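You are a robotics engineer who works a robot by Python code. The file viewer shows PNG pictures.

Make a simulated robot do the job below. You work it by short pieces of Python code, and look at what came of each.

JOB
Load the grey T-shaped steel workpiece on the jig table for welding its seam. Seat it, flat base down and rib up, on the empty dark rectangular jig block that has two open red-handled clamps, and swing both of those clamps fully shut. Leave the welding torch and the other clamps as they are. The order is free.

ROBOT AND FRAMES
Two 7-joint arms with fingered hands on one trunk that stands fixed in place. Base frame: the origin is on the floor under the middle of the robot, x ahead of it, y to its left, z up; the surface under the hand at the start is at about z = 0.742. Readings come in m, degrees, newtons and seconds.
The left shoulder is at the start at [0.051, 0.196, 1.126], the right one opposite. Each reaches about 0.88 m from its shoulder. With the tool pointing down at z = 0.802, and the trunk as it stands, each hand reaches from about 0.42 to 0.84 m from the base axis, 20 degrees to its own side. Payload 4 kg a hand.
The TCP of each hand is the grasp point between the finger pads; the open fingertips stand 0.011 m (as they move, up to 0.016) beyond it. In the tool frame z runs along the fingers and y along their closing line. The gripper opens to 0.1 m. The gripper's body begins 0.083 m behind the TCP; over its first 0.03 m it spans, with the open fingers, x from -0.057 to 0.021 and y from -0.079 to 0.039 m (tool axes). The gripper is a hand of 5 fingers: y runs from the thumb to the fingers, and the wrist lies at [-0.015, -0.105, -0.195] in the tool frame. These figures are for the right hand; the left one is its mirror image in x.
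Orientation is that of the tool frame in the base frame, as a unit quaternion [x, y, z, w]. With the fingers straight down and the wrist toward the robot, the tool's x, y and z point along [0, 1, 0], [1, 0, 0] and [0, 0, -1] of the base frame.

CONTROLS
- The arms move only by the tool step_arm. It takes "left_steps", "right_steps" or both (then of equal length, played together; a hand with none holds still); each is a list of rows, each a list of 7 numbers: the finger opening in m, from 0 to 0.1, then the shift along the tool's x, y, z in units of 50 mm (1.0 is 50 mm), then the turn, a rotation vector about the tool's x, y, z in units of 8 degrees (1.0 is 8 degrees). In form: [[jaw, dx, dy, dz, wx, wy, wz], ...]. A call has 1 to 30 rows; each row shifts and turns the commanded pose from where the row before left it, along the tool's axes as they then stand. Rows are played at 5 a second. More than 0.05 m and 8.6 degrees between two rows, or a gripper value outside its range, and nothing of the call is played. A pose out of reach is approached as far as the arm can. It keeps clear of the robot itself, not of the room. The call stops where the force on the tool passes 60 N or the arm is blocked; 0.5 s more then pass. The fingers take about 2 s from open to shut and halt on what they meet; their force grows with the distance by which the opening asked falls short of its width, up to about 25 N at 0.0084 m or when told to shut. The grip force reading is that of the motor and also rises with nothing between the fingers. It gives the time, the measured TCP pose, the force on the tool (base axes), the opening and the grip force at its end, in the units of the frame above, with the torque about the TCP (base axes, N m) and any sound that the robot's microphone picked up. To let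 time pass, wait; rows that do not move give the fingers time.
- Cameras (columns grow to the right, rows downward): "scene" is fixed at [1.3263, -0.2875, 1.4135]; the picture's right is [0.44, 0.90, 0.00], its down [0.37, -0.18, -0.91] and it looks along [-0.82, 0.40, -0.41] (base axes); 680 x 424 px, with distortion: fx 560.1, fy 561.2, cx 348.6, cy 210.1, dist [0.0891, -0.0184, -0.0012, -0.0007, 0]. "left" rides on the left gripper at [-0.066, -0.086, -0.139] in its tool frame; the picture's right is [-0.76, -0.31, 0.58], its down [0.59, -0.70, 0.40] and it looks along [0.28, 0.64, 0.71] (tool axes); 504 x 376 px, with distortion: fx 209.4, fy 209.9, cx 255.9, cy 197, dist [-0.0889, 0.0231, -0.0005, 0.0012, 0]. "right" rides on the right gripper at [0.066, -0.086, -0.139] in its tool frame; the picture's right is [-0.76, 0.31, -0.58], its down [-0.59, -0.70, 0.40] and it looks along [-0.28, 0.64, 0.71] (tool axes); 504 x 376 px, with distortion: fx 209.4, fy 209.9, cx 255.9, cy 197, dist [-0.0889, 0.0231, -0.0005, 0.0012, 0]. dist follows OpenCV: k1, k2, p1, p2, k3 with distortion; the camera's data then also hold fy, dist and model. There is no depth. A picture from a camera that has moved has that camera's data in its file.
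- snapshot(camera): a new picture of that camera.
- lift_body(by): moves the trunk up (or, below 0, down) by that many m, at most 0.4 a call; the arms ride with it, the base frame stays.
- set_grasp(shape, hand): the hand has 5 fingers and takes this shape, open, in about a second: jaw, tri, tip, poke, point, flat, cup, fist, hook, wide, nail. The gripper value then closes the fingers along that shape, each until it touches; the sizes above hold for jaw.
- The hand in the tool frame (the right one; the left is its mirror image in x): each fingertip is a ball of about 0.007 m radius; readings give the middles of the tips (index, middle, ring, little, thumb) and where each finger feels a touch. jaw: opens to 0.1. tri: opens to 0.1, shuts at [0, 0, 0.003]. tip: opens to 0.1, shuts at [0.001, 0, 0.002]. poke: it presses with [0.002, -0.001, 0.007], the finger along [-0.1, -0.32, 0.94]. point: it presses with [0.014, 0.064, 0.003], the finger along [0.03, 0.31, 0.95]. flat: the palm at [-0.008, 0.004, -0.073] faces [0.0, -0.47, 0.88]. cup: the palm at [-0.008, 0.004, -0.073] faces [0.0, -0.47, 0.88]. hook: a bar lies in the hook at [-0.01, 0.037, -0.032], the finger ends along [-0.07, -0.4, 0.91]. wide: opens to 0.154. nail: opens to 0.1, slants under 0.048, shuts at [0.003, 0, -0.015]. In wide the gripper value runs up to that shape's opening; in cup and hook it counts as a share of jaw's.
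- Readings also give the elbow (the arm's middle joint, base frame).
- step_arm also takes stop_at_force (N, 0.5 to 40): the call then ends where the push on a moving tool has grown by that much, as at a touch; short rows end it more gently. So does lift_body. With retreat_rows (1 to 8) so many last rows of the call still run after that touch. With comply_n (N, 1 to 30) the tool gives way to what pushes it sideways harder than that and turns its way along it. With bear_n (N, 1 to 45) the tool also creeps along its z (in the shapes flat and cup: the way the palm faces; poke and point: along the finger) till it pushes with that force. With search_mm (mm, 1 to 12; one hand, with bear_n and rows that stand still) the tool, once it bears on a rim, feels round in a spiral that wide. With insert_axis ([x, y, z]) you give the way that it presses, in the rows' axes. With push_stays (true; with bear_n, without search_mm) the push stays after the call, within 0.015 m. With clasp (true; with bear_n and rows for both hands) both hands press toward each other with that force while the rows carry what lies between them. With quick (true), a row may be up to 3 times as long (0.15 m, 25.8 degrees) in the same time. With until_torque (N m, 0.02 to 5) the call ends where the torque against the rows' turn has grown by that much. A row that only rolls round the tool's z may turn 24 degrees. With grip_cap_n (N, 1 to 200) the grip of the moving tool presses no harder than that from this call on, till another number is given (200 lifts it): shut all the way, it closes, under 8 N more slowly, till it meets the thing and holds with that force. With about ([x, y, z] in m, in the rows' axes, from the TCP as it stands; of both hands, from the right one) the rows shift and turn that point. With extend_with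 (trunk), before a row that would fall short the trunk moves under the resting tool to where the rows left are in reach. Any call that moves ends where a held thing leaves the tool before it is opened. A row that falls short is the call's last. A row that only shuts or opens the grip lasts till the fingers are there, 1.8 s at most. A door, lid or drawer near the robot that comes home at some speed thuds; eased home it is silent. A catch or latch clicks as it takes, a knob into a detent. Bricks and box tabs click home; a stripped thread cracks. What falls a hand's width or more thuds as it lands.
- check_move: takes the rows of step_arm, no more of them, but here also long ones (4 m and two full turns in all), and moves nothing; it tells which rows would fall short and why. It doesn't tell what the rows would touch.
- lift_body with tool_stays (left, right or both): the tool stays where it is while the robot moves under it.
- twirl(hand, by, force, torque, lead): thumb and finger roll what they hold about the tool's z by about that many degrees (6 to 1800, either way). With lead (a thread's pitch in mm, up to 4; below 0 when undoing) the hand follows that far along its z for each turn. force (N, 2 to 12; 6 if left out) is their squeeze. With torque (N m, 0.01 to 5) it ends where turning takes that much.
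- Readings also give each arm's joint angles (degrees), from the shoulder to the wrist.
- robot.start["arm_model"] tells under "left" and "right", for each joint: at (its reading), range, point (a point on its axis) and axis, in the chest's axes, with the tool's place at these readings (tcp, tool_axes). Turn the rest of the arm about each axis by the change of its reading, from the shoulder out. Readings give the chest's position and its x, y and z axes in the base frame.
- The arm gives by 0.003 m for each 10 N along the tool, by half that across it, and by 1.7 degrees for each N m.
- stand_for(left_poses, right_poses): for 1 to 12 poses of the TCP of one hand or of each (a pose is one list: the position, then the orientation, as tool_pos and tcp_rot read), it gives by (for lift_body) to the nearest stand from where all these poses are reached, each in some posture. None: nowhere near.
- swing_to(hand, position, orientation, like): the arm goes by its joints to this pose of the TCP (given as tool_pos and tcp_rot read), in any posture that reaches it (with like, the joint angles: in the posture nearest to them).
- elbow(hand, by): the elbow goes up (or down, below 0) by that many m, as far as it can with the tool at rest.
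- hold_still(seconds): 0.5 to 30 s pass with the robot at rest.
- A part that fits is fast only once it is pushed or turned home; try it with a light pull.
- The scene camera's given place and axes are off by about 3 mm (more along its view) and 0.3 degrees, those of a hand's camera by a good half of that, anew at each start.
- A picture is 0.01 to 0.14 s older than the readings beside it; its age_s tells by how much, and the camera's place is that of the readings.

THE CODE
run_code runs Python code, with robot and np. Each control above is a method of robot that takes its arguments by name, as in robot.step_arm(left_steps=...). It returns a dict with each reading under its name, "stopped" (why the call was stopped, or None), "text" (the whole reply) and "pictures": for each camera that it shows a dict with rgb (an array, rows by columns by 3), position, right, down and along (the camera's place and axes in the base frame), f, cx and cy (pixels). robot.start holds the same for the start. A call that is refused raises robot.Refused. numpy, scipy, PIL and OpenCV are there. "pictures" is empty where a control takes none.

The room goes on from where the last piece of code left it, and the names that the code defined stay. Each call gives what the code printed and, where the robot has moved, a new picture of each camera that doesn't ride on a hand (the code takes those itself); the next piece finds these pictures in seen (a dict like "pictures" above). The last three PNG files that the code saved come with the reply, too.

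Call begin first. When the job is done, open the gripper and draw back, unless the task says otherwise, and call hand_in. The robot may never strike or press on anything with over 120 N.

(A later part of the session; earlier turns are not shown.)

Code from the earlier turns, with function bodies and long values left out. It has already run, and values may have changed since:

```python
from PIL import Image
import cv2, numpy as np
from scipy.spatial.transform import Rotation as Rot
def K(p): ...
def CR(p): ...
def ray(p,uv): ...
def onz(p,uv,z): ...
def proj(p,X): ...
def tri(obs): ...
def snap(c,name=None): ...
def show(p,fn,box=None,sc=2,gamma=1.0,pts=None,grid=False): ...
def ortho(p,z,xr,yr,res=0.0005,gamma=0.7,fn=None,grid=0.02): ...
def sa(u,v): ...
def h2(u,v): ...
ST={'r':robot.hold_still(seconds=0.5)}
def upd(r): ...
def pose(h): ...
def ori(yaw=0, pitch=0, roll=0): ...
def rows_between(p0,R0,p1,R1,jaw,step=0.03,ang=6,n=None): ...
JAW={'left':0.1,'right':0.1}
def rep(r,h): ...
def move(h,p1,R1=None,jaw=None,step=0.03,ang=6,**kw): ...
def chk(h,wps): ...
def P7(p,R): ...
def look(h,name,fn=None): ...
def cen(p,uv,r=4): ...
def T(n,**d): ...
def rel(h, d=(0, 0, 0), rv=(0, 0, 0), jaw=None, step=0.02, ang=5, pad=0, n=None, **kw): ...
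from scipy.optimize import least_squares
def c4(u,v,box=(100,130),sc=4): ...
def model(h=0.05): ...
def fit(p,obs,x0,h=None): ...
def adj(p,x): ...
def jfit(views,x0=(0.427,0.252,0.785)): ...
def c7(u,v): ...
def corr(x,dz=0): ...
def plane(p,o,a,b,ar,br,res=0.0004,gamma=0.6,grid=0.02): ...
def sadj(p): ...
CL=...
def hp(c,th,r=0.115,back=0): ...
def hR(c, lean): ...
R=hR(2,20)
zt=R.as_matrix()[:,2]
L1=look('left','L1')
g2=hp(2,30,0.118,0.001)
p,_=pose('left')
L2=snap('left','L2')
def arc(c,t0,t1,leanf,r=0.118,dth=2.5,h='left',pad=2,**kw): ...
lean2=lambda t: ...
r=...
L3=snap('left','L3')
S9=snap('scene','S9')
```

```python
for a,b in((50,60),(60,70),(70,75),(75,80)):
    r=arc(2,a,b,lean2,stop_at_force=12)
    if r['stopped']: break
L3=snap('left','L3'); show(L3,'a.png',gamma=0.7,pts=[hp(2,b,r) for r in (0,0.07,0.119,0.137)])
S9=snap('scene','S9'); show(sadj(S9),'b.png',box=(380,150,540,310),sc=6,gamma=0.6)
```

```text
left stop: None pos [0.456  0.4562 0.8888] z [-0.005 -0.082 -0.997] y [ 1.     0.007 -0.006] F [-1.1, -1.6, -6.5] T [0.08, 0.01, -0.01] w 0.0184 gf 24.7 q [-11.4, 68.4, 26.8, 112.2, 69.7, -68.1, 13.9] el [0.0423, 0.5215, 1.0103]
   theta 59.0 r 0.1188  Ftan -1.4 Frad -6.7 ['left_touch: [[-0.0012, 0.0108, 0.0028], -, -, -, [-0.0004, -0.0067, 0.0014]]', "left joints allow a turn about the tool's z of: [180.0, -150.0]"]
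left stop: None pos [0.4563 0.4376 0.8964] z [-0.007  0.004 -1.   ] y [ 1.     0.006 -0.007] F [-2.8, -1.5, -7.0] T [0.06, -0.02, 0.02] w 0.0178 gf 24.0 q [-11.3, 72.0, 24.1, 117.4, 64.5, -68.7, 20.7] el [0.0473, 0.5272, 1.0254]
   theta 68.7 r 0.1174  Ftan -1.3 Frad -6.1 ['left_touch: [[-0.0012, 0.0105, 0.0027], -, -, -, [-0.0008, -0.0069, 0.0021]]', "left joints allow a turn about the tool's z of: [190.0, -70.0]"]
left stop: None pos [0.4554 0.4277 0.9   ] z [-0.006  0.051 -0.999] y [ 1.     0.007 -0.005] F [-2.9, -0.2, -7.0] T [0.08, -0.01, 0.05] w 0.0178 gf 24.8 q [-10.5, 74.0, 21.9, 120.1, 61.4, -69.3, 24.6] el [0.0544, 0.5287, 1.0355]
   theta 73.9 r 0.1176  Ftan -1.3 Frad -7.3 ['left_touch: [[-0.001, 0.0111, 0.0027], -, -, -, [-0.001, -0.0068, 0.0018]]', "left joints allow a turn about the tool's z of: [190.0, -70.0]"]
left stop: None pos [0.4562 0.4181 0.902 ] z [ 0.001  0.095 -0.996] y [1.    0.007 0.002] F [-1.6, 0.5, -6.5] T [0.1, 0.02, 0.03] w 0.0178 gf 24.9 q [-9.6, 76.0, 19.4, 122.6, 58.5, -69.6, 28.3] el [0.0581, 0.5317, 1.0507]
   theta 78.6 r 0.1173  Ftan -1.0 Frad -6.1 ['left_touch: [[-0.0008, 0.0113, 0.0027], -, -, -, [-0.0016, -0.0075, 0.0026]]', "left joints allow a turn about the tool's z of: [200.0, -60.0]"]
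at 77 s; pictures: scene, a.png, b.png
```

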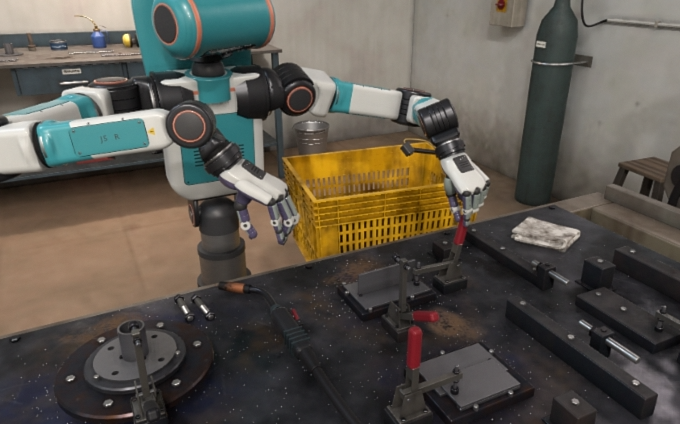

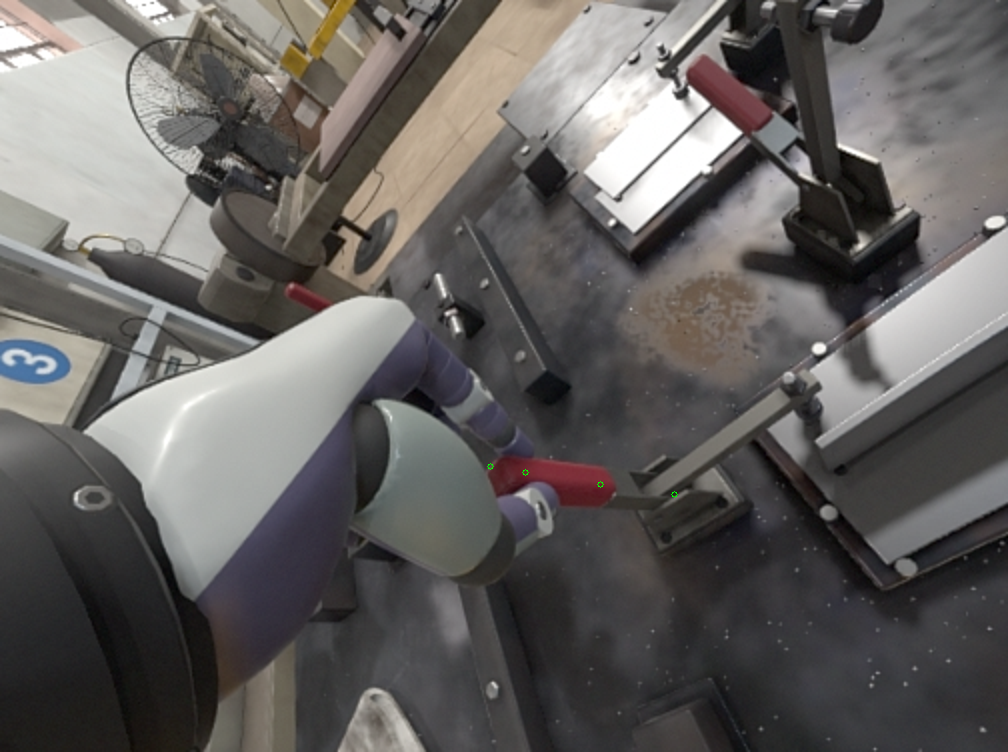

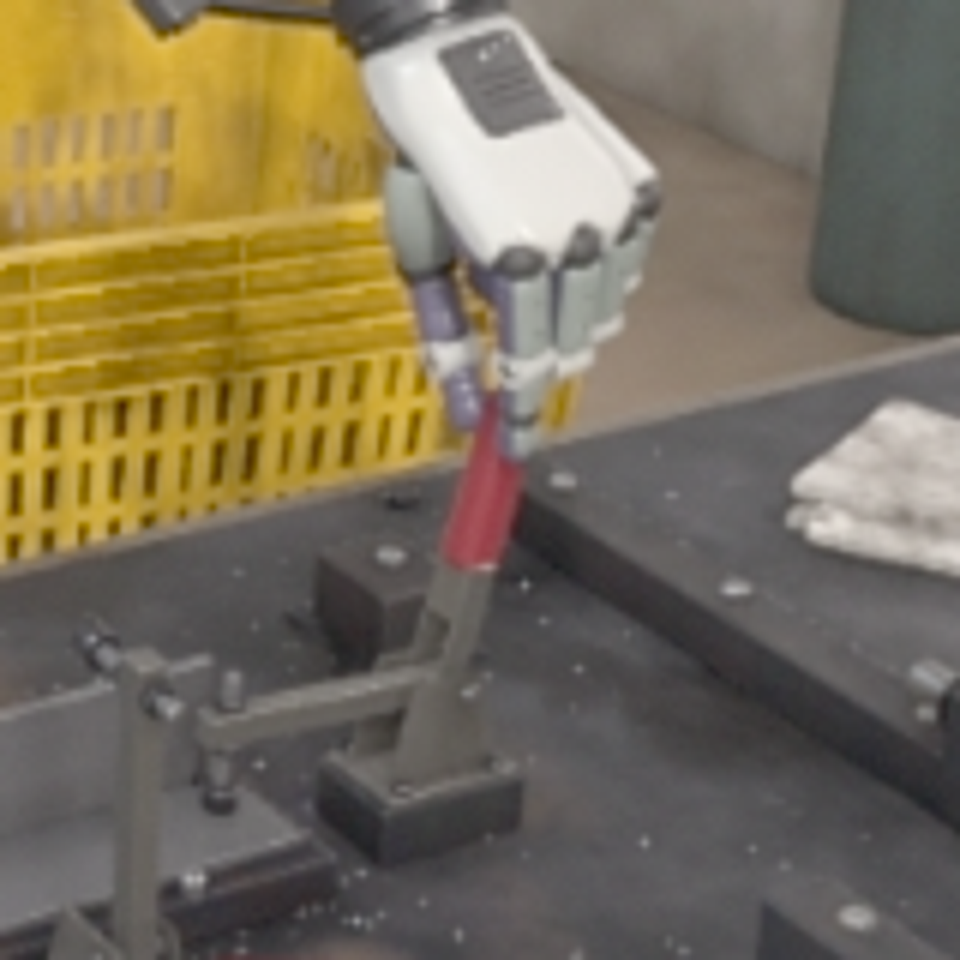

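```python
r=rel('left',(-0.0005,-0.0004,-0.002),n=1,pad=2)
for a,b in((80,83),(83,86),(86,89),(89,92)):
    r=arc(2,a,b,lean2,dth=1.5,stop_at_force=15)
    if r['stopped']: break
L3=snap('left','L3'); show(L3,'a.png',gamma=0.7,pts=[hp(2,b,r) for r in (0,0.07,0.119,0.137)])
S9=snap('scene','S9'); show(sadj(S9),'b.png',box=(380,150,540,310),sc=6,gamma=0.6)
```

```text
left stop: None pos [0.4561 0.4179 0.9017] z [ 0.001  0.095 -0.996] y [1.    0.007 0.002] F [-0.8, 0.6, -3.3] T [0.08, 0.0, 0.04] w 0.0178 gf 25.7 q [-9.6, 75.9, 19.3, 122.7, 58.3, -69.5, 28.4] el [0.0578, 0.5332, 1.0518]
    ['left_mean force: [-1.69, 1.1, -2.97]', 'left_touch: [[-0.0002, 0.0108, 0.0034], -, -, -, [-0.0007, -0.0064, 0.0019]]']
left stop: None pos [0.4551 0.4128 0.9044] z [-0.004  0.12  -0.993] y [ 1.     0.004 -0.004] F [-0.7, 1.0, -1.1] T [0.1, 0.01, 0.04] w 0.0177 gf 24.9 q [-8.3, 78.2, 16.6, 123.9, 57.3, -69.4, 30.9] el [0.0642, 0.5324, 1.0594]
   theta 81.4 r 0.1187  Ftan -1.6 Frad -1.9 ['left_touch: [[-0.0009, 0.0115, 0.0028], -, -, -, [0.0003, -0.0065, 0.0034]]', "left joints allow a turn about the tool's z of: [200.0, -60.0]"]
left stop: None pos [0.4557 0.4056 0.9029] z [-0.005  0.145 -0.989] y [ 1.     0.007 -0.004] F [0.3, 1.7, -1.7] T [0.08, -0.05, 0.04] w 0.0177 gf 24.8 q [-7.0, 80.5, 13.7, 125.2, 55.8, -69.1, 33.9] el [0.0677, 0.5356, 1.0711]
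   theta 84.8 r 0.1164  Ftan -1.3 Frad -0.8 ['left_touch: [[-0.0014, 0.0125, 0.003], -, -, -, [-0.001, -0.0065, 0.002]]', "left joints allow a turn about the tool's z of: [200.0, -140.0]"]
left stop: None pos [0.4548 0.3985 0.9043] z [-0.003  0.172 -0.985] y [ 1.     0.007 -0.002] F [-0.7, 1.0, -2.0] T [0.09, -0.02, 0.07] w 0.0177 gf 24.7 q [-4.6, 84.5, 8.7, 126.5, 54.5, -67.6, 38.2] el [0.0728, 0.539, 1.0916]
   theta 88.3 r 0.1174  Ftan -1.5 Frad -0.8 ['left_touch: [[-0.0008, 0.0114, 0.0024], -, -, -, [-0.0001, -0.0061, 0.0026]]', "left joints allow a turn about the tool's z of: [210.0, 0.0]"]
left stop: None pos [0.4562 0.3934 0.903 ] z [-0.002  0.201 -0.98 ] y [ 1.     0.007 -0.001] F [-1.3, 9.0, 0.8] T [0.09, -0.08, 0.13] w 0.0176 gf 25.3 q [-9.0, 91.4, 9.3, 127.6, 53.8, -63.8, 44.2] el [0.0833, 0.5391, 1.1303]
   theta 90.8 r 0.1160  Ftan -8.4 Frad -0.4 ['left_touch: [[-0.0007, 0.0117, 0.0026], -, -, -, [0.0014, -0.0059, 0.0013]]', "left joints allow a turn about the tool's z of: [210.0, -130.0]"]
at 82 s; pictures: scene, a.png, b.png
```

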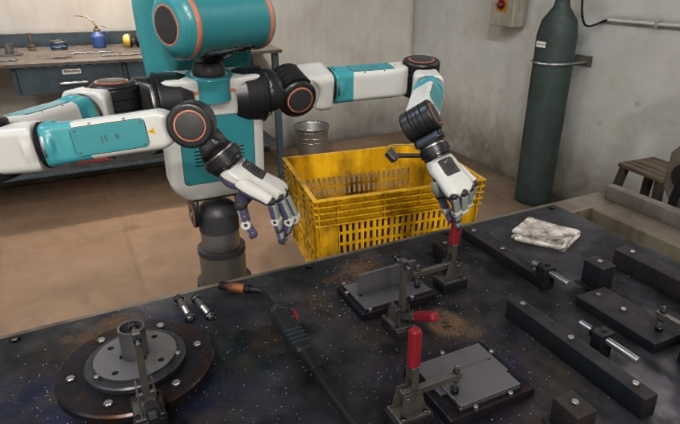

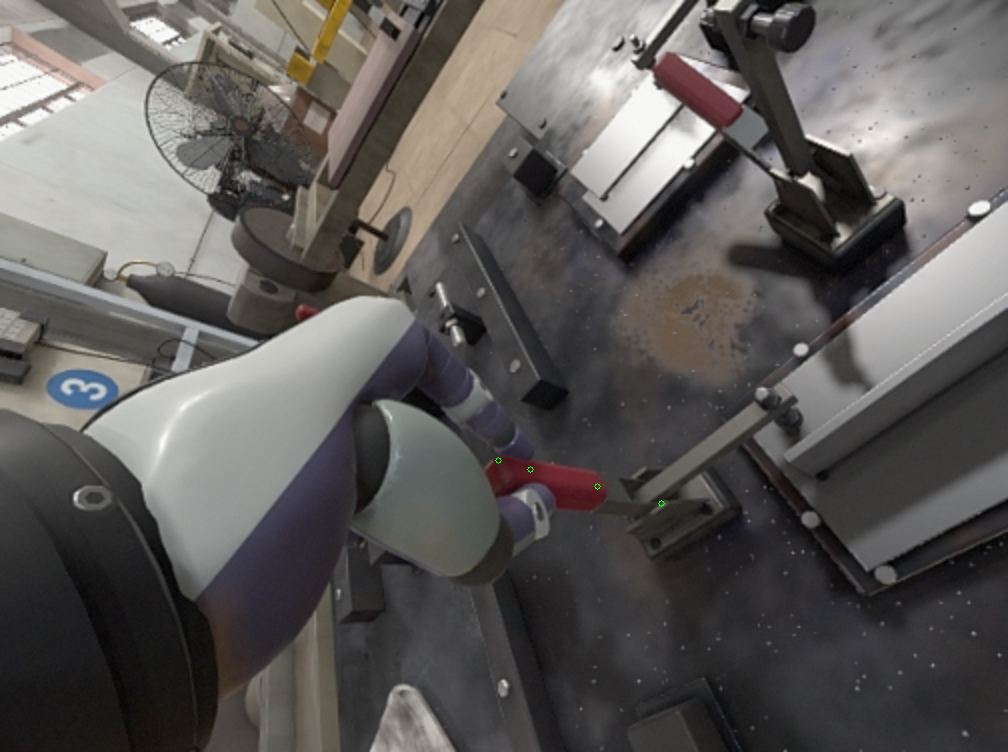

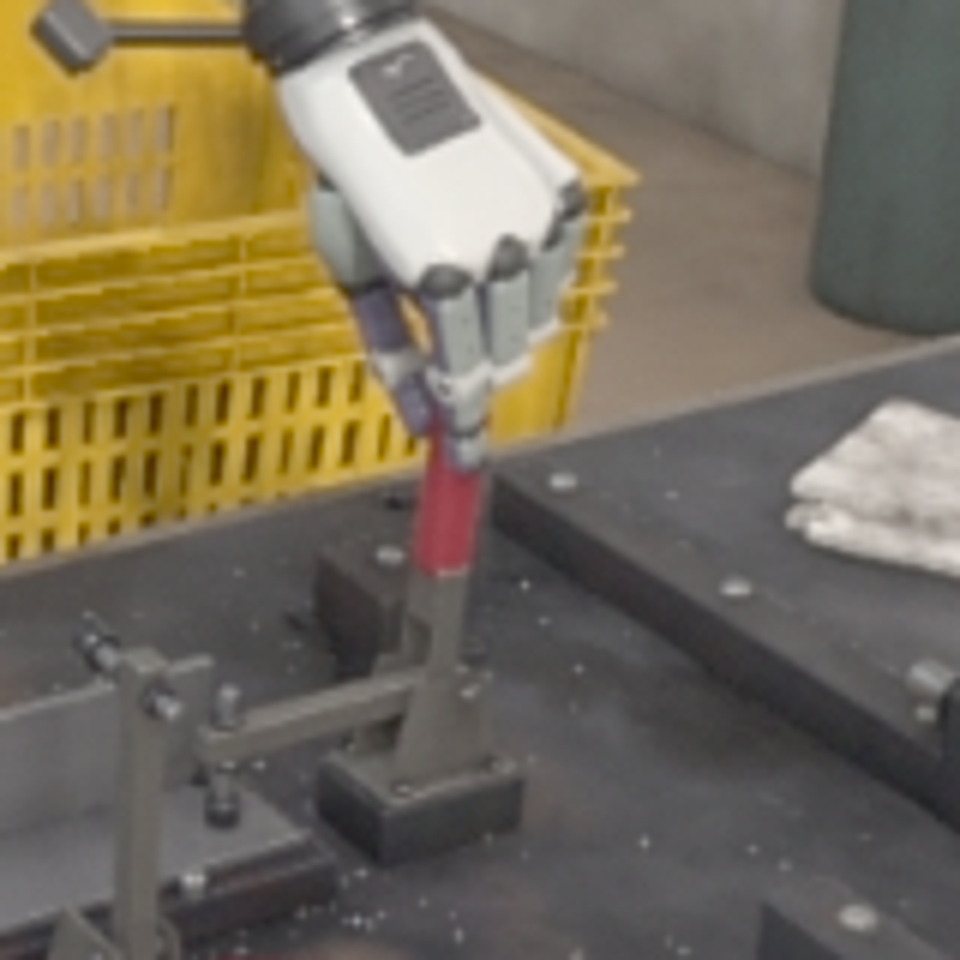

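```python
def side2(S): return plane(sadj(S),(0.455,0,0),(0,1,0),(0,0,1),(0.29,0.45),(0.74,0.95))
a=side2(S9)
r=arc(2,92,94,lean2,dth=1,stop_at_force=12)
S10=snap('scene','S10'); b=side2(S10)
c=plane(sadj(S10),(0.757,0,0),(0,-1,0),(0,0,1),(-0.21,-0.05),(0.74,0.95))
Image.fromarray(np.hstack([a,b,c])).save('a.png')
L4=snap('left','L4'); show(L4,'b.png',box=(220,160,440,320),sc=5,gamma=0.7);show(L3,'c.png',box=(220,160,440,320),sc=5,gamma=0.7)
```

```text
left stop: None pos [0.456  0.3923 0.9037] z [ 0.     0.218 -0.976] y [1.    0.011 0.003] F [-3.9, 12.5, 0.5] T [0.09, -0.04, 0.14] w 0.0175 gf 25.2 q [-11.1, 94.9, 9.2, 128.2, 52.7, -62.1, 47.9] el [0.0907, 0.5369, 1.149]
   theta 91.3 r 0.1167  Ftan -11.7 Frad 1.0 ['left_touch: [[-0.0011, 0.0122, 0.0031], -, -, -, [0.0021, -0.0059, 0.0007]]', "left joints allow a turn about the tool's z of: [210.0, -120.0]"]
at 83 s; pictures: scene, a.png, b.png, c.png
```

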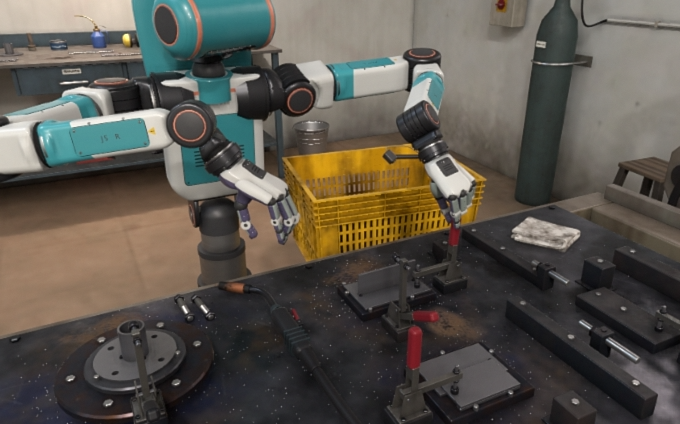

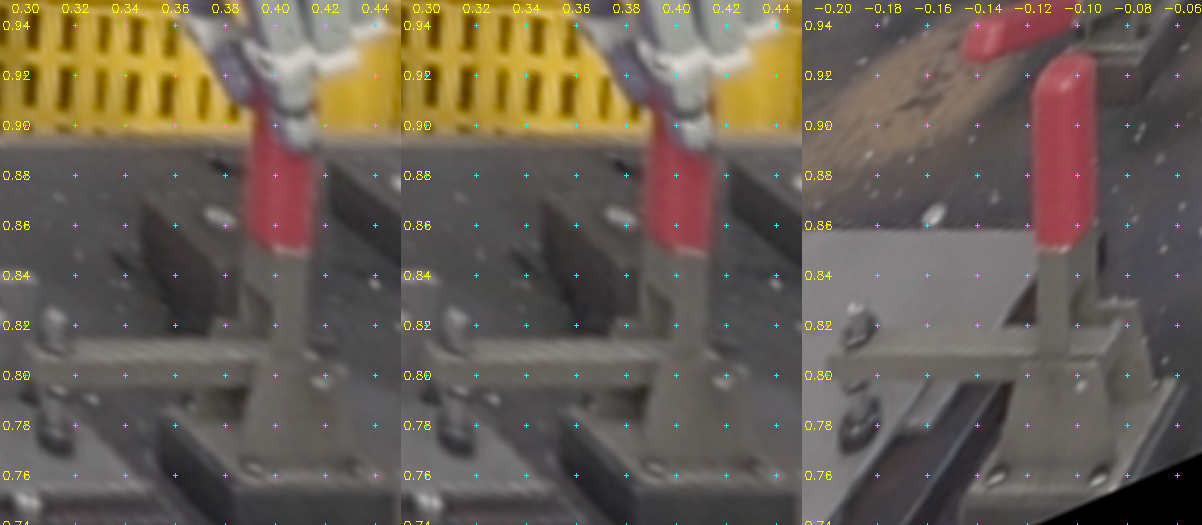

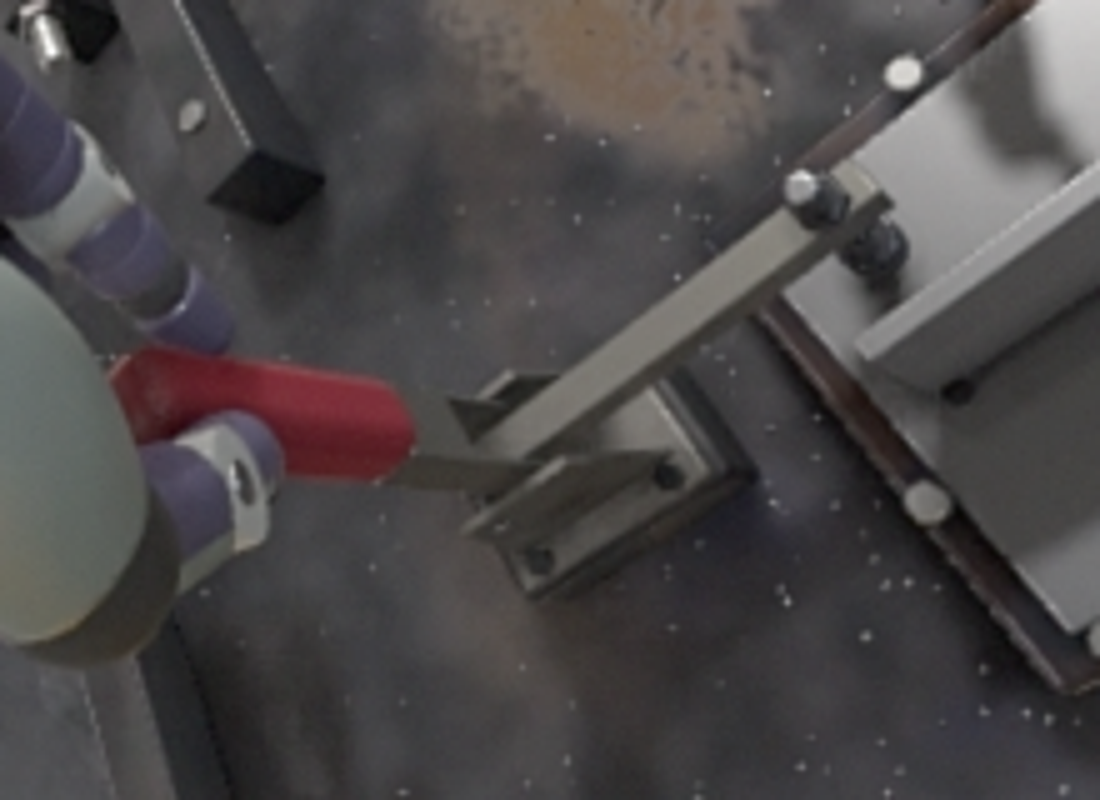

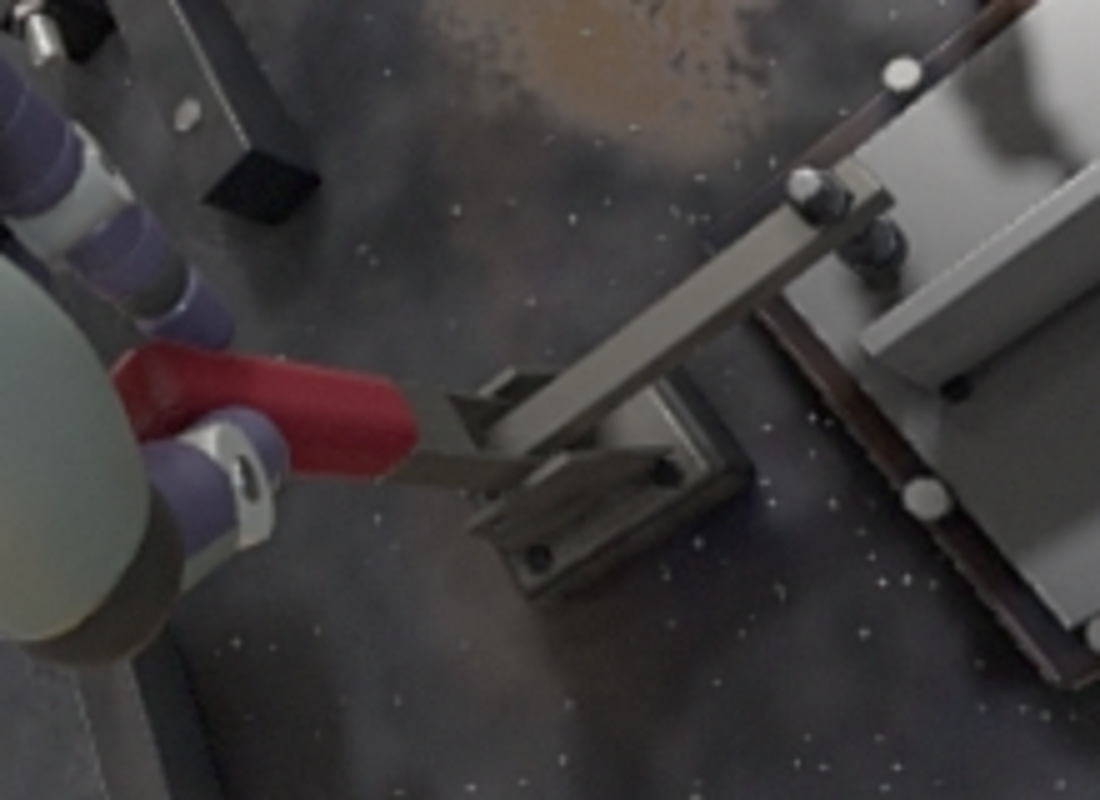

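```python
def redline(S,o,a,ar,zr):
    p=sadj(S);A=np.arange(ar[0],ar[1],0.0005);Z=np.arange(zr[0],zr[1],0.001)
    ZZ,AA=np.meshgrid(Z,A,indexing='ij');P=np.array(o)+AA.reshape(-1,1)*np.array(a)+ZZ.reshape(-1,1)*np.array([0,0,1.])
    uv=proj(p,P).astype(np.float32);f=p['rgb'].astype(np.float32);red=f[...,0]-(f[...,1]+f[...,2])/2
    m=cv2.remap(red,uv[:,0].reshape(AA.shape),uv[:,1].reshape(AA.shape),cv2.INTER_LINEAR)
    m=np.clip((m/m.max(1,keepdims=True)-0.3)/0.4,0,1);c=(m*AA).sum(1)/m.sum(1)
    k=np.polyfit(Z,c,1);return round(c.mean(),4),round(np.degrees(np.arctan(k[0])),1)
def h2m(S): return redline(S,(0.455,0,0),(0,1,0),(0.36,0.44),(0.862,0.887))
print(h2m(S9),h2m(S10),redline(S10,(0.757,0,0),(0,1,0),(0.08,0.13),(0.862,0.91)))
for i in range(4):
    r=rel('left',(0,-0.002,0),n=1,pad=3)
    S11=snap('scene','S11'); print('   handle',h2m(S11),[l for l in r['text'].split('\n') if not l.startswith(('left','right','chest','trunk','time'))])
    if r['stopped'] or r['left_mean force'][1]>22 or r['left_mean force'][1]<4: break
Image.fromarray(np.hstack([side2(S10),side2(S11),c])).save('a.png')
L4=snap('left','L4'); show(L4,'b.png',box=(220,160,440,320),sc=5,gamma=0.7)
```

```text
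(np.float64(0.4017), np.float64(-0.3)) (np.float64(0.401), np.float64(-0.5)) (np.float64(0.1055), np.float64(0.4))
left stop: None pos [0.4547 0.3868 0.9041] z [ 0.001  0.212 -0.977] y [1.    0.003 0.002] F [-1.4, -2.6, -0.8] T [0.04, -0.01, -0.01] w 0.0176 gf 25.0 q [-11.9, 95.9, 9.5, 128.8, 52.8, -61.3, 49.0] el [0.091, 0.5365, 1.1541]
    ['left_mean force: [-2.02, 2.83, -0.52]', 'left_touch: [[-0.0008, 0.0111, 0.0028], -, -, -, [-0.0004, -0.0067, 0.002]]']
   handle (np.float64(0.3945), np.float64(-5.2)) []
at 84 s; pictures: scene, a.png, b.png
```

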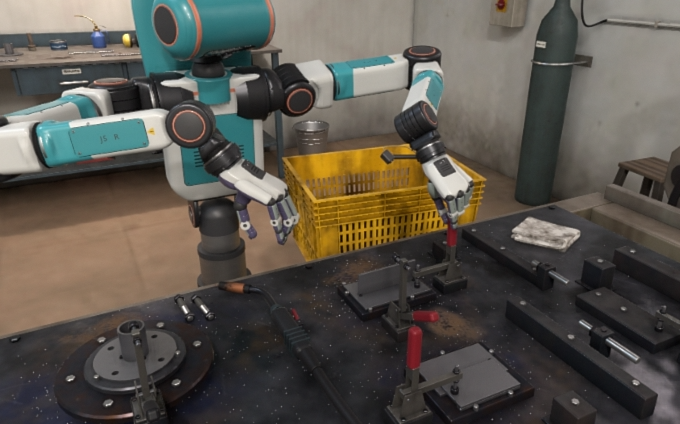

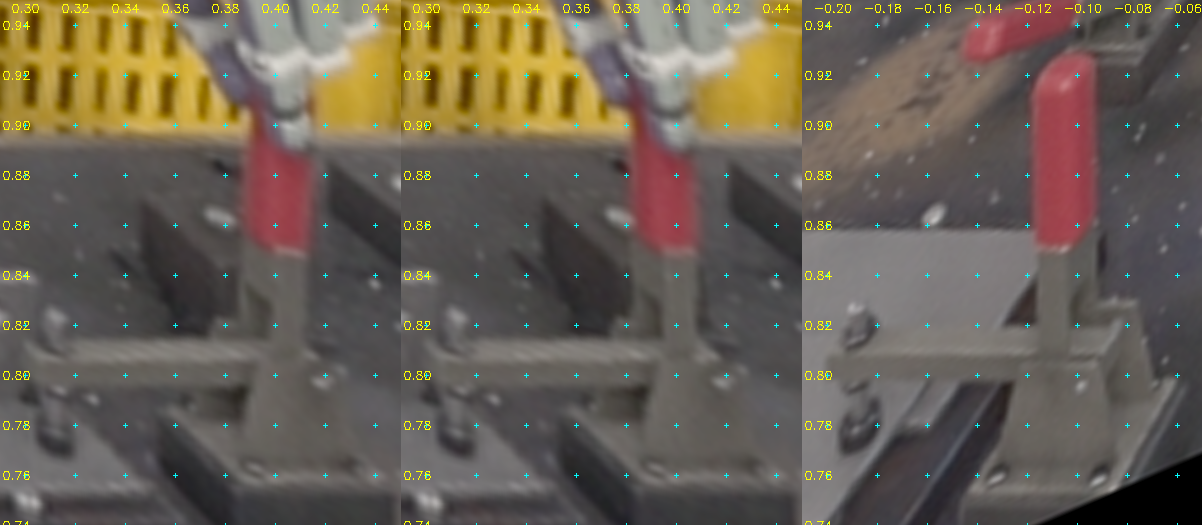

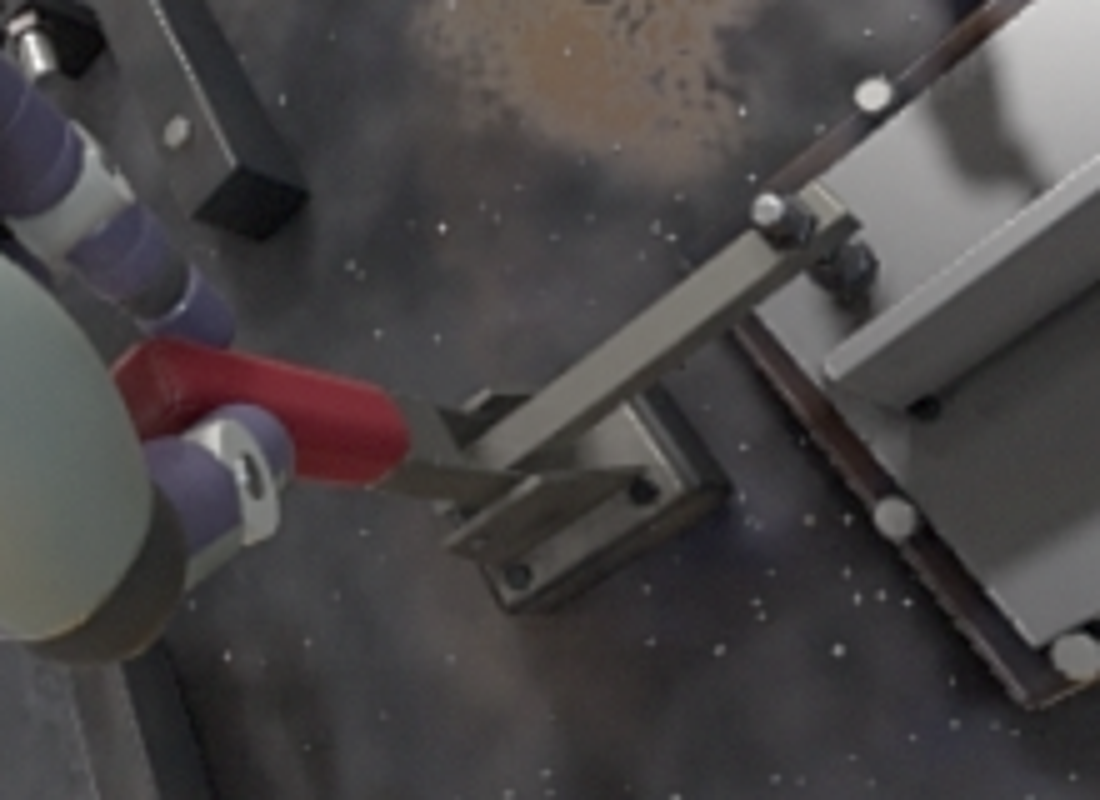

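```python
for i in range(6):
    r=rel('left',(0,-0.002,0),n=1,pad=3)
    S11=snap('scene','S11'); print('   handle',h2m(S11),[l for l in r['text'].split('\n') if not l.startswith(('left','right','chest','trunk','time'))])
    if r['stopped'] or r['left_mean force'][1]>13: break
Image.fromarray(np.hstack([side2(S10),side2(S11),c])).save('a.png')
```

```text
left stop: None pos [0.4548 0.3864 0.9039] z [ 0.001  0.212 -0.977] y [1.    0.007 0.002] F [-2.9, 1.3, 0.1] T [0.05, -0.03, 0.06] w 0.0176 gf 25.1 q [-12.7, 96.8, 9.8, 128.8, 52.6, -60.8, 49.9] el [0.0957, 0.5372, 1.1577]
    ['left_mean force: [-2.8, 2.07, 0.95]', 'left_touch: [[-0.0012, 0.0126, 0.0032], -, -, -, [-0.0002, -0.006, 0.002]]']
   handle (np.float64(0.3946), np.float64(-5.3)) []
left stop: None pos [0.455  0.3839 0.9045] z [ 0.     0.215 -0.977] y [1.    0.008 0.002] F [-3.3, 6.6, -0.6] T [0.08, -0.03, 0.0] w 0.0178 gf 24.8 q [-13.3, 97.5, 10.1, 128.8, 52.5, -60.6, 50.7] el [0.0995, 0.5338, 1.1623]
    ['left_mean force: [-3.93, 5.22, -0.27]', 'left_touch: [[-0.0009, 0.0114, 0.003], -, -, -, [0.0005, -0.0072, 0.0022]]']
   handle (np.float64(0.3947), np.float64(-4.7)) []
left stop: None pos [0.4559 0.3841 0.9027] z [ 0.     0.218 -0.976] y [1.    0.008 0.002] F [-3.6, 11.3, 0.3] T [0.09, -0.03, 0.08] w 0.0178 gf 24.8 q [-14.0, 98.2, 10.4, 129.0, 52.3, -60.4, 51.5] el [0.0982, 0.5348, 1.164]
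    ['left_mean force: [-4.1, 10.19, 0.11]', 'left_touch: [[-0.0007, 0.0111, 0.0031], -, -, -, [0.0007, -0.0072, 0.0023]]']
   handle (np.float64(0.3946), np.float64(-5.0)) []
left stop: None pos [0.455  0.3823 0.9041] z [-0.002  0.221 -0.975] y [ 1.     0.009 -0.   ] F [-3.4, 14.7, 1.0] T [0.08, -0.03, 0.08] w 0.0195 gf 25.3 q [-14.5, 98.9, 10.7, 129.1, 52.3, -60.3, 52.2] el [0.1006, 0.5361, 1.1722]
    ['left_mean force: [-3.13, 14.48, 0.51]', 'left_touch: [[-0.0011, 0.0109, 0.0034], -, -, -, [0.0003, -0.0074, 0.0006]]']
   handle (np.float64(0.3947), np.float64(-3.8)) []
at 88 s; pictures: scene, a.png
```

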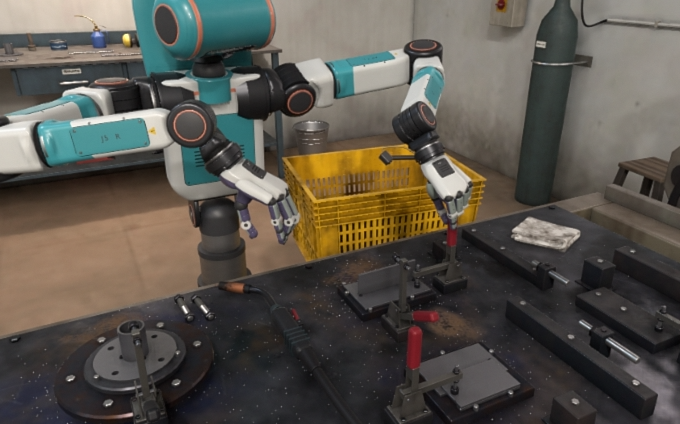

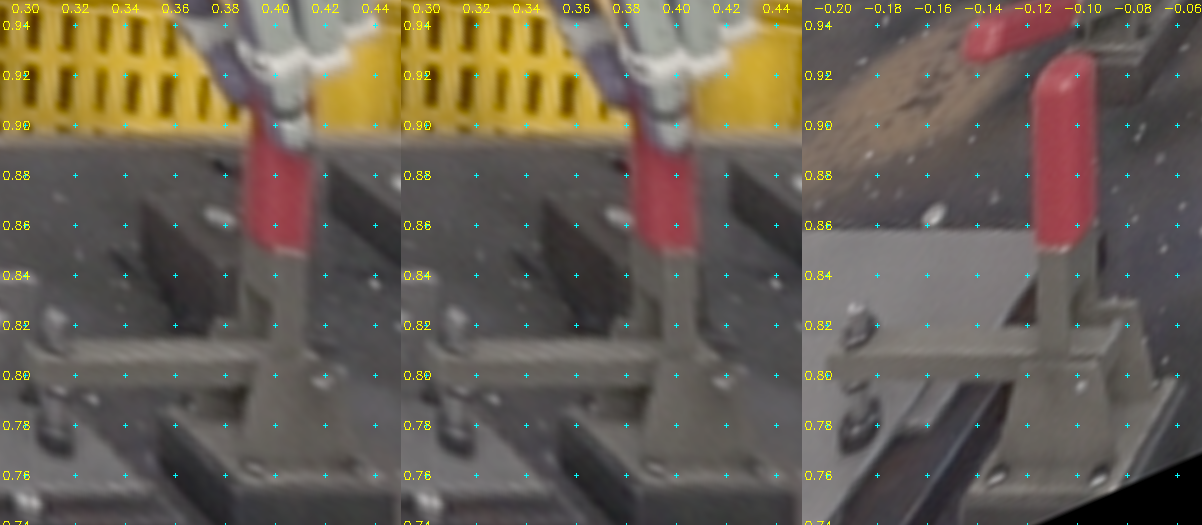

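```python
r=rel('left',(0.001,0.006,0),n=2,pad=1)
JAW['left']=0.055
r=upd(robot.step_arm(left_steps=[[w,0,0,0,0,0,0] for w in (0.025,0.04,0.055,0.055)])); rep(r,'left')
r=rel('left',(0,0,0.09),step=0.015,pad=1)
S12=snap('scene','S12'); print('   handle',h2m(S12),redline(S12,(0.455,0,0),(0,1,0),(0.36,0.44),(0.862,0.91)))
Image.fromarray(np.hstack([side2(S12),c])).save('a.png')
lean1=lambda t:5-(t-30)*0.3
g1=hp(1,30,0.118,0.001)
chk('left',[((0.55,0.30,1.0),hR(1,0)*Rot.from_euler('z',-45,degrees=True)),(g1+[0,0,0.15],hR(1,5)),(g1,hR(1,5)),(hp(1,60,.118),hR(1,lean1(60))),(hp(1,96,.118),hR(1,lean1(96)))])
print((hR(1,0)*Rot.from_euler('z',-45,degrees=True)).as_matrix())
```

```text
left stop: None pos [0.4548 0.3859 0.9042] z [-0.006  0.214 -0.977] y [ 1.     0.003 -0.005] F [-5.5, 5.1, 0.9] T [0.05, -0.01, -0.03] w 0.0184 gf 25.1 q [-13.2, 97.7, 10.0, 128.6, 53.1, -60.4, 50.2] el [0.0948, 0.5345, 1.1618]
    ['left_touch: [[-0.0009, 0.011, 0.0031], -, -, -, [-0.0002, -0.0071, 0.0025]]']
left stop: None pos [0.4553 0.3855 0.9041] z [-0.006  0.214 -0.977] y [ 1.     0.003 -0.005] F [0.5, -1.3, 0.6] T [-0.02, 0.02, 0.02] w 0.0552 gf 0.0 q [-12.6, 97.2, 9.7, 128.7, 53.0, -60.8, 49.8] el [0.094, 0.5368, 1.1605]
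left stop: None pos [0.4572 0.386  0.9949] z [-0.006  0.214 -0.977] y [ 1.     0.003 -0.005] F [-0.2, -0.2, 0.8] T [-0.04, 0.0, 0.02] w 0.0551 gf 0.0 q [-0.6, 99.6, 13.4, 127.4, 68.4, -68.8, 41.6] el [0.0892, 0.5343, 1.1848]
   handle (np.float64(0.3951), np.float64(-1.7)) (np.float64(0.3962), np.float64(6.1))
10 left hand would fall short: row 6, 7, 8, 9 (row 6: joint 1, 2 at its end (1 is at the shoulder); short by 0.01 m and 3.0 degrees; another posture of the arm reaches the last pose; with extend_with the robot looks for a place from which the rows are in reach)
left fingertips at the last pose, as now bent (base frame): [[0.528, 0.176, 0.9], [0.528, 0.222, 0.937], [0.54, 0.227, 0.95], [0.546, 0.227, 0.96], [0.528, 0.245, 0.901]]
[[ 0.7071  0.7071  0.    ]
 [ 0.7071 -0.7071  0.    ]
 [ 0.      0.     -1.    ]]
at 94 s; pictures: scene, a.png
```

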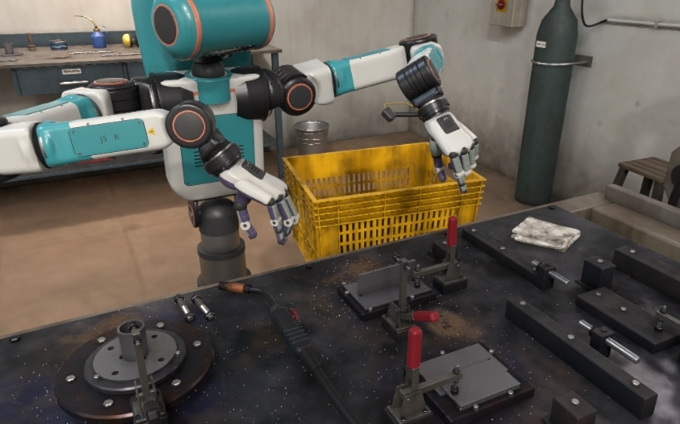

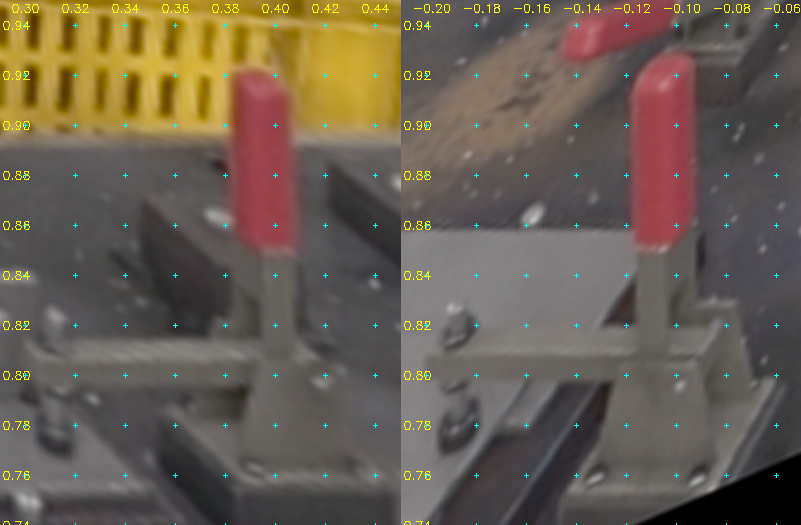

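```python
r=move('left',(0.50,0.36,1.02),ori(-20))
r=upd(robot.elbow(hand='left',by=-0.12)); rep(r,'left')
chk('left',[((0.57,0.28,1.0),ori(-55)),(g1+[0,0,0.15],hR(1,5)),(g1,hR(1,5)),(hp(1,60,.118),hR(1,lean1(60))),(hp(1,96,.118),hR(1,lean1(96)))])
chk('left',[((0.57,0.28,1.0),ori(-55)),(g1+[0,0,0.12],hR(1,0)),(g1,hR(1,0)),(hp(1,60,.118),hR(1,-8)),(hp(1,96,.118),hR(1,-15))])
```

```text
left stop: None pos [0.4991 0.3576 1.0195] z [ 0.  0. -1.] y [ 0.94  -0.341  0.   ] F [0.7, 1.0, 0.1] T [-0.01, -0.02, 0.0] w 0.0551 gf 0.0 q [-11.4, 105.8, 22.1, 111.4, 100.4, -51.6, 8.4] el [0.1087, 0.5238, 1.2146]
left stop: None pos [0.5002 0.359  1.0171] z [-0.003  0.    -1.   ] y [ 0.941 -0.339 -0.003] F [-0.1, 0.0, -0.7] T [-0.02, 0.06, -0.05] w 0.0551 gf 0.0 q [-56.7, 97.3, 75.5, 111.5, 91.7, -64.1, 10.2] el [0.1193, 0.5312, 1.1515]
8 left hand would fall short: row 4, 5, 6, 7 (row 4: joint 1, 2 at its end (1 is at the shoulder); short by 0.009 m and 3.0 degrees; another posture of the arm reaches the last pose; with extend_with the robot looks for a place from which the rows are in reach)
left fingertips at the last pose, as now bent (base frame): [[0.528, 0.177, 0.903], [0.527, 0.224, 0.94], [0.539, 0.228, 0.953], [0.546, 0.228, 0.963], [0.528, 0.246, 0.904]]
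8 left hand would fall short: row 5, 6 (row 5: joint 1, 2 at its end (1 is at the shoulder); short by 0.05 m and 0.0 degrees; another posture of the arm reaches the last pose; with extend_with the robot looks for a place from which the rows are in reach)
left fingertips at the last pose, as now bent (base frame): [[0.528, 0.177, 0.903], [0.527, 0.224, 0.94], [0.539, 0.228, 0.953], [0.546, 0.228, 0.963], [0.528, 0.246, 0.904]]
at 98 s; pictures: scene
```

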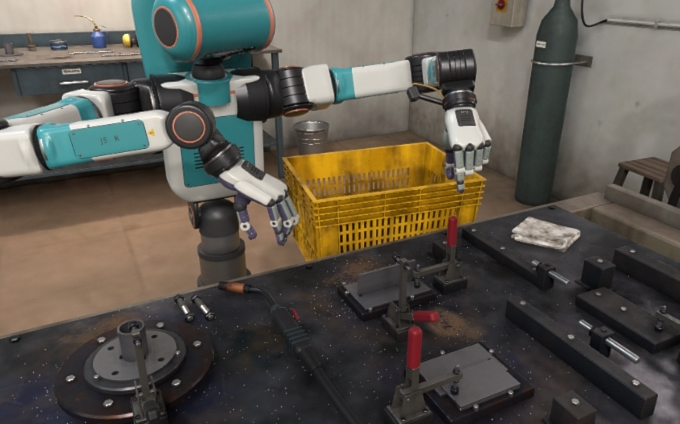

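```python
r=move('left',(0.50,0.40,1.08),ori(-20))
try:
    r=upd(robot.swing_to(hand='left',position=[0.53,0.36,1.07],orientation=[float(v) for v in ori(-45).as_quat()],like=[45,60,0,95,95,-75,-15])); rep(r,'left')
except robot.Refused as e: print(e)
chk('left',[((0.60,0.26,1.02),ori(-70)),(g1+[0,0,0.13],hR(1,5)),(g1,hR(1,5)),(hp(1,60,.118),hR(1,lean1(60))),(hp(1,96,.118),hR(1,lean1(96)))])
```

```text
left stop: None pos [0.4995 0.4008 1.0824] z [ 0.004 -0.002 -1.   ] y [ 0.938 -0.345  0.004] F [0.4, 0.4, -0.5] T [0.02, 0.0, -0.03] w 0.0551 gf 0.1 q [-47.7, 98.0, 74.1, 102.5, 98.9, -71.5, 1.0] el [0.1153, 0.5309, 1.1699]
left stop: None pos [0.5304 0.3598 1.0687] z [ 0.  0. -1.] y [ 0.709 -0.705  0.   ] F [-0.4, -0.4, 0.6] T [0.02, -0.04, 0.02] w 0.0551 gf 0.0 q [-37.4, 109.4, 59.4, 90.7, 121.4, -69.8, -28.4] el [0.1644, 0.5127, 1.1872]
8 left hand would fall short: row 4, 5, 6 (row 4: joint 1, 2 at its end (1 is at the shoulder); short by 0.007 m and 2.0 degrees; another posture of the arm reaches the last pose; with extend_with the robot looks for a place from which the rows are in reach)
left fingertips at the last pose, as now bent (base frame): [[0.528, 0.179, 0.902], [0.527, 0.225, 0.939], [0.54, 0.229, 0.951], [0.546, 0.229, 0.961], [0.528, 0.248, 0.903]]
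at 103 s; pictures: scene
```

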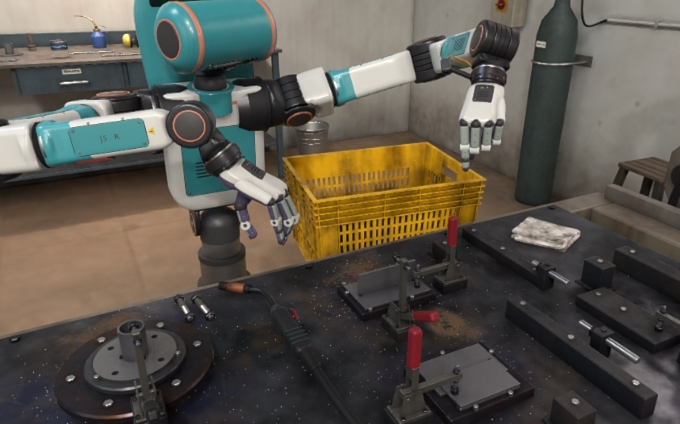

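```python
AM=robot.start['arm_model']
print(ST['r']['chest position'],ST['r']['chest axes'],ST['r']['trunk travel left (down, up)'])
def fk(h,q,r=None):
    r=r or ST['r'];M=AM[h];Rr=Rot.identity();t=np.zeros(3);pts=[]
    for i in range(7):
        ax=np.array(M['axis'][i]);ax=ax/np.linalg.norm(ax);pt=np.array(M['point'][i]);Ri=Rot.from_rotvec(ax*np.radians(q[i]-M['at'][i]))
        pts.append(Rr.apply(pt)+t)
        t=Rr.apply(pt-Ri.apply(pt))+t;Rr=Rr*Ri
    C=Rot.from_matrix(np.array(r['chest axes']).T);c0=np.array(r['chest position'])
    return C.apply(Rr.apply(M['tcp'])+t)+c0, C*Rr*Rot.from_matrix(np.array(M['tool_axes']).T), C.apply(np.array(pts))+c0
p,R,pts=fk('left',ST['r']['left_joint angles']);print(p,pose('left')[0],np.degrees((R.inv()*pose('left')[1]).magnitude()),pts[3])
def ik(h,p,R,q0,w=0.0003):
    lo,hi=np.array(AM[h]['range']).T
    def f(q):
        a,b,_=fk(h,q);return np.r_[(a-p)*10,(b.inv()*R).as_rotvec()*2,(q-q0)*w]
    s=least_squares(f,np.clip(q0,lo+1,hi-1),bounds=(lo,hi));a,b,pts=fk(h,s.x)
    print(s.x.round(0),'err',np.linalg.norm(a-p).round(4),np.degrees((b.inv()*R).magnitude()).round(1),'elbow',pts[3].round(3));return s.x
for q0 in ([45,60,0,95,95,-75,-15],[80,50,-50,90,100,-60,-20],[100,50,-80,90,100,-60,-20]):
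    q=ik('left',np.array([0.53,0.36,1.07]),ori(-45),np.array(q0,float))
    q=ik('left',g1,hR(1,5),q)
    q=ik('left',hp(1,95,.118),hR(1,-14),q);print()
```

```text
[0.0356, -0.0004, 1.1023] [[0.9924, -0.0001, -0.1228], [0.0001, 1.0, -0.0001], [0.1228, 0.0001, 0.9924]] [-0.327, 0.42]
[0.5284 0.3597 1.0706] [0.5304 0.3598 1.0687] 0.22041392791784126 [0.1632 0.5106 1.1884]
[  71.   56.  -18.   90.   87. -104.  -20.] err 0.0 0.0 elbow [0.245 0.476 1.038]
[  74.   24.  -35.   44.   80. -101.  -77.] err 0.0 0.0 elbow [0.359 0.32  0.997]
[ 49.  43. -19. 103.  85. -94. -57.] err 0.0 0.0 elbow [0.249 0.423 0.928]

[ 88.  69. -50.  90. 101. -88. -21.] err 0.0 0.0 elbow [0.203 0.507 1.097]
[ 80.  30. -58.  44. 100. -92. -77.] err 0.0 0.0 elbow [0.358 0.342 1.025]
[ 67.  59. -51. 103. 100. -73. -58.] err 0.0 0.0 elbow [0.234 0.479 1.019]

[107.  72. -75.  90. 109. -81. -23.] err 0.0 0.0 elbow [0.185 0.513 1.132]
[ 86.  32. -76.  44. 115. -86. -78.] err 0.0 0.0 elbow [0.358 0.351 1.049]
[ 82.  63. -71. 103. 108. -64. -60.] err 0.0 0.0 elbow [0.231 0.489 1.064]
at 103 s; pictures: none, as the robot has not moved
```

```python
try:
    r=upd(robot.swing_to(hand='left',position=[0.53,0.36,1.07],orientation=[float(v) for v in ori(-45).as_quat()],like=[88,69,-50,90,101,-88,-21])); rep(r,'left'); print([l for l in r['text'].split('\n') if not l.startswith(('left_','right_'))])
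except robot.Refused as e: print(e)
chk('left',[((0.60,0.26,1.02),ori(-70)),(g1+[0,0,0.13],hR(1,5)),(g1,hR(1,5)),(hp(1,60,.118),hR(1,lean1(60))),(hp(1,96,.118),hR(1,lean1(96)))])
```

```text
left stop: None pos [0.53   0.3599 1.0682] z [-0.003 -0.003 -1.   ] y [ 0.711 -0.704  0.   ] F [-0.6, 0.5, 0.0] T [-0.01, -0.02, -0.01] w 0.0551 gf 0.0 q [-18.0, 116.8, 31.0, 90.7, 134.9, -61.4, -35.5] el [0.152, 0.4941, 1.2377]
['time_s: 107.5', 'trunk travel left (down, up): [-0.299, 0.447]', 'chest position: [0.0384, 0.0011, 1.0985]', 'chest axes: [[0.992, 0.0, -0.1261], [0.0, 1.0, -0.0001], [0.1261, 0.0001, 0.992]]']
8 left hand would fall short: row 4, 5, 6 (row 4: joint 1, 2 at its end (1 is at the shoulder); short by 0.006 m and 1.0 degrees; another posture of the arm reaches the last pose; with extend_with the robot looks for a place from which the rows are in reach)
left fingertips at the last pose, as now bent (base frame): [[0.528, 0.179, 0.902], [0.528, 0.225, 0.939], [0.54, 0.229, 0.951], [0.547, 0.229, 0.961], [0.528, 0.248, 0.903]]
at 107 s; pictures: scene
```

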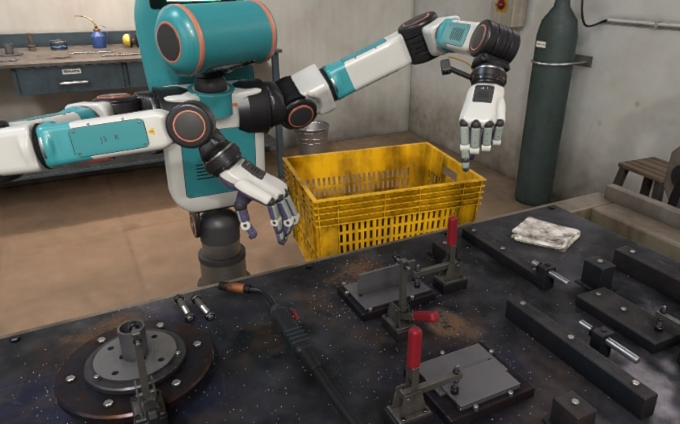

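```python
tail=[((0.52,0.40,1.02),ori(-30)),((0.60,0.26,1.02),ori(-70)),(g1+[0,0,0.13],hR(1,5)),(g1,hR(1,5)),(hp(1,60,.118),hR(1,lean1(60))),(hp(1,96,.118),hR(1,lean1(96)))]
for via in ([((0.43,0.46,1.03),ori(0)),((0.455,0.53,0.99),hR(2,20))],[((0.42,0.46,1.10),ori(0))],[((0.42,0.46,1.03),ori(0)),((0.40,0.56,1.0),ori(15))]):
    chk('left',via+tail)
```

```text
16 every row is in reach
left fingertips at the last pose, as now bent (base frame): [[0.528, 0.179, 0.902], [0.528, 0.225, 0.939], [0.54, 0.229, 0.952], [0.547, 0.229, 0.962], [0.528, 0.248, 0.903]]
14 every row is in reach
left fingertips at the last pose, as now bent (base frame): [[0.528, 0.179, 0.902], [0.528, 0.225, 0.939], [0.54, 0.229, 0.951], [0.547, 0.229, 0.961], [0.529, 0.248, 0.903]]
17 every row is in reach
left fingertips at the last pose, as now bent (base frame): [[0.528, 0.179, 0.902], [0.528, 0.225, 0.939], [0.54, 0.229, 0.952], [0.547, 0.229, 0.962], [0.528, 0.248, 0.903]]
at 107 s; pictures: scene
```

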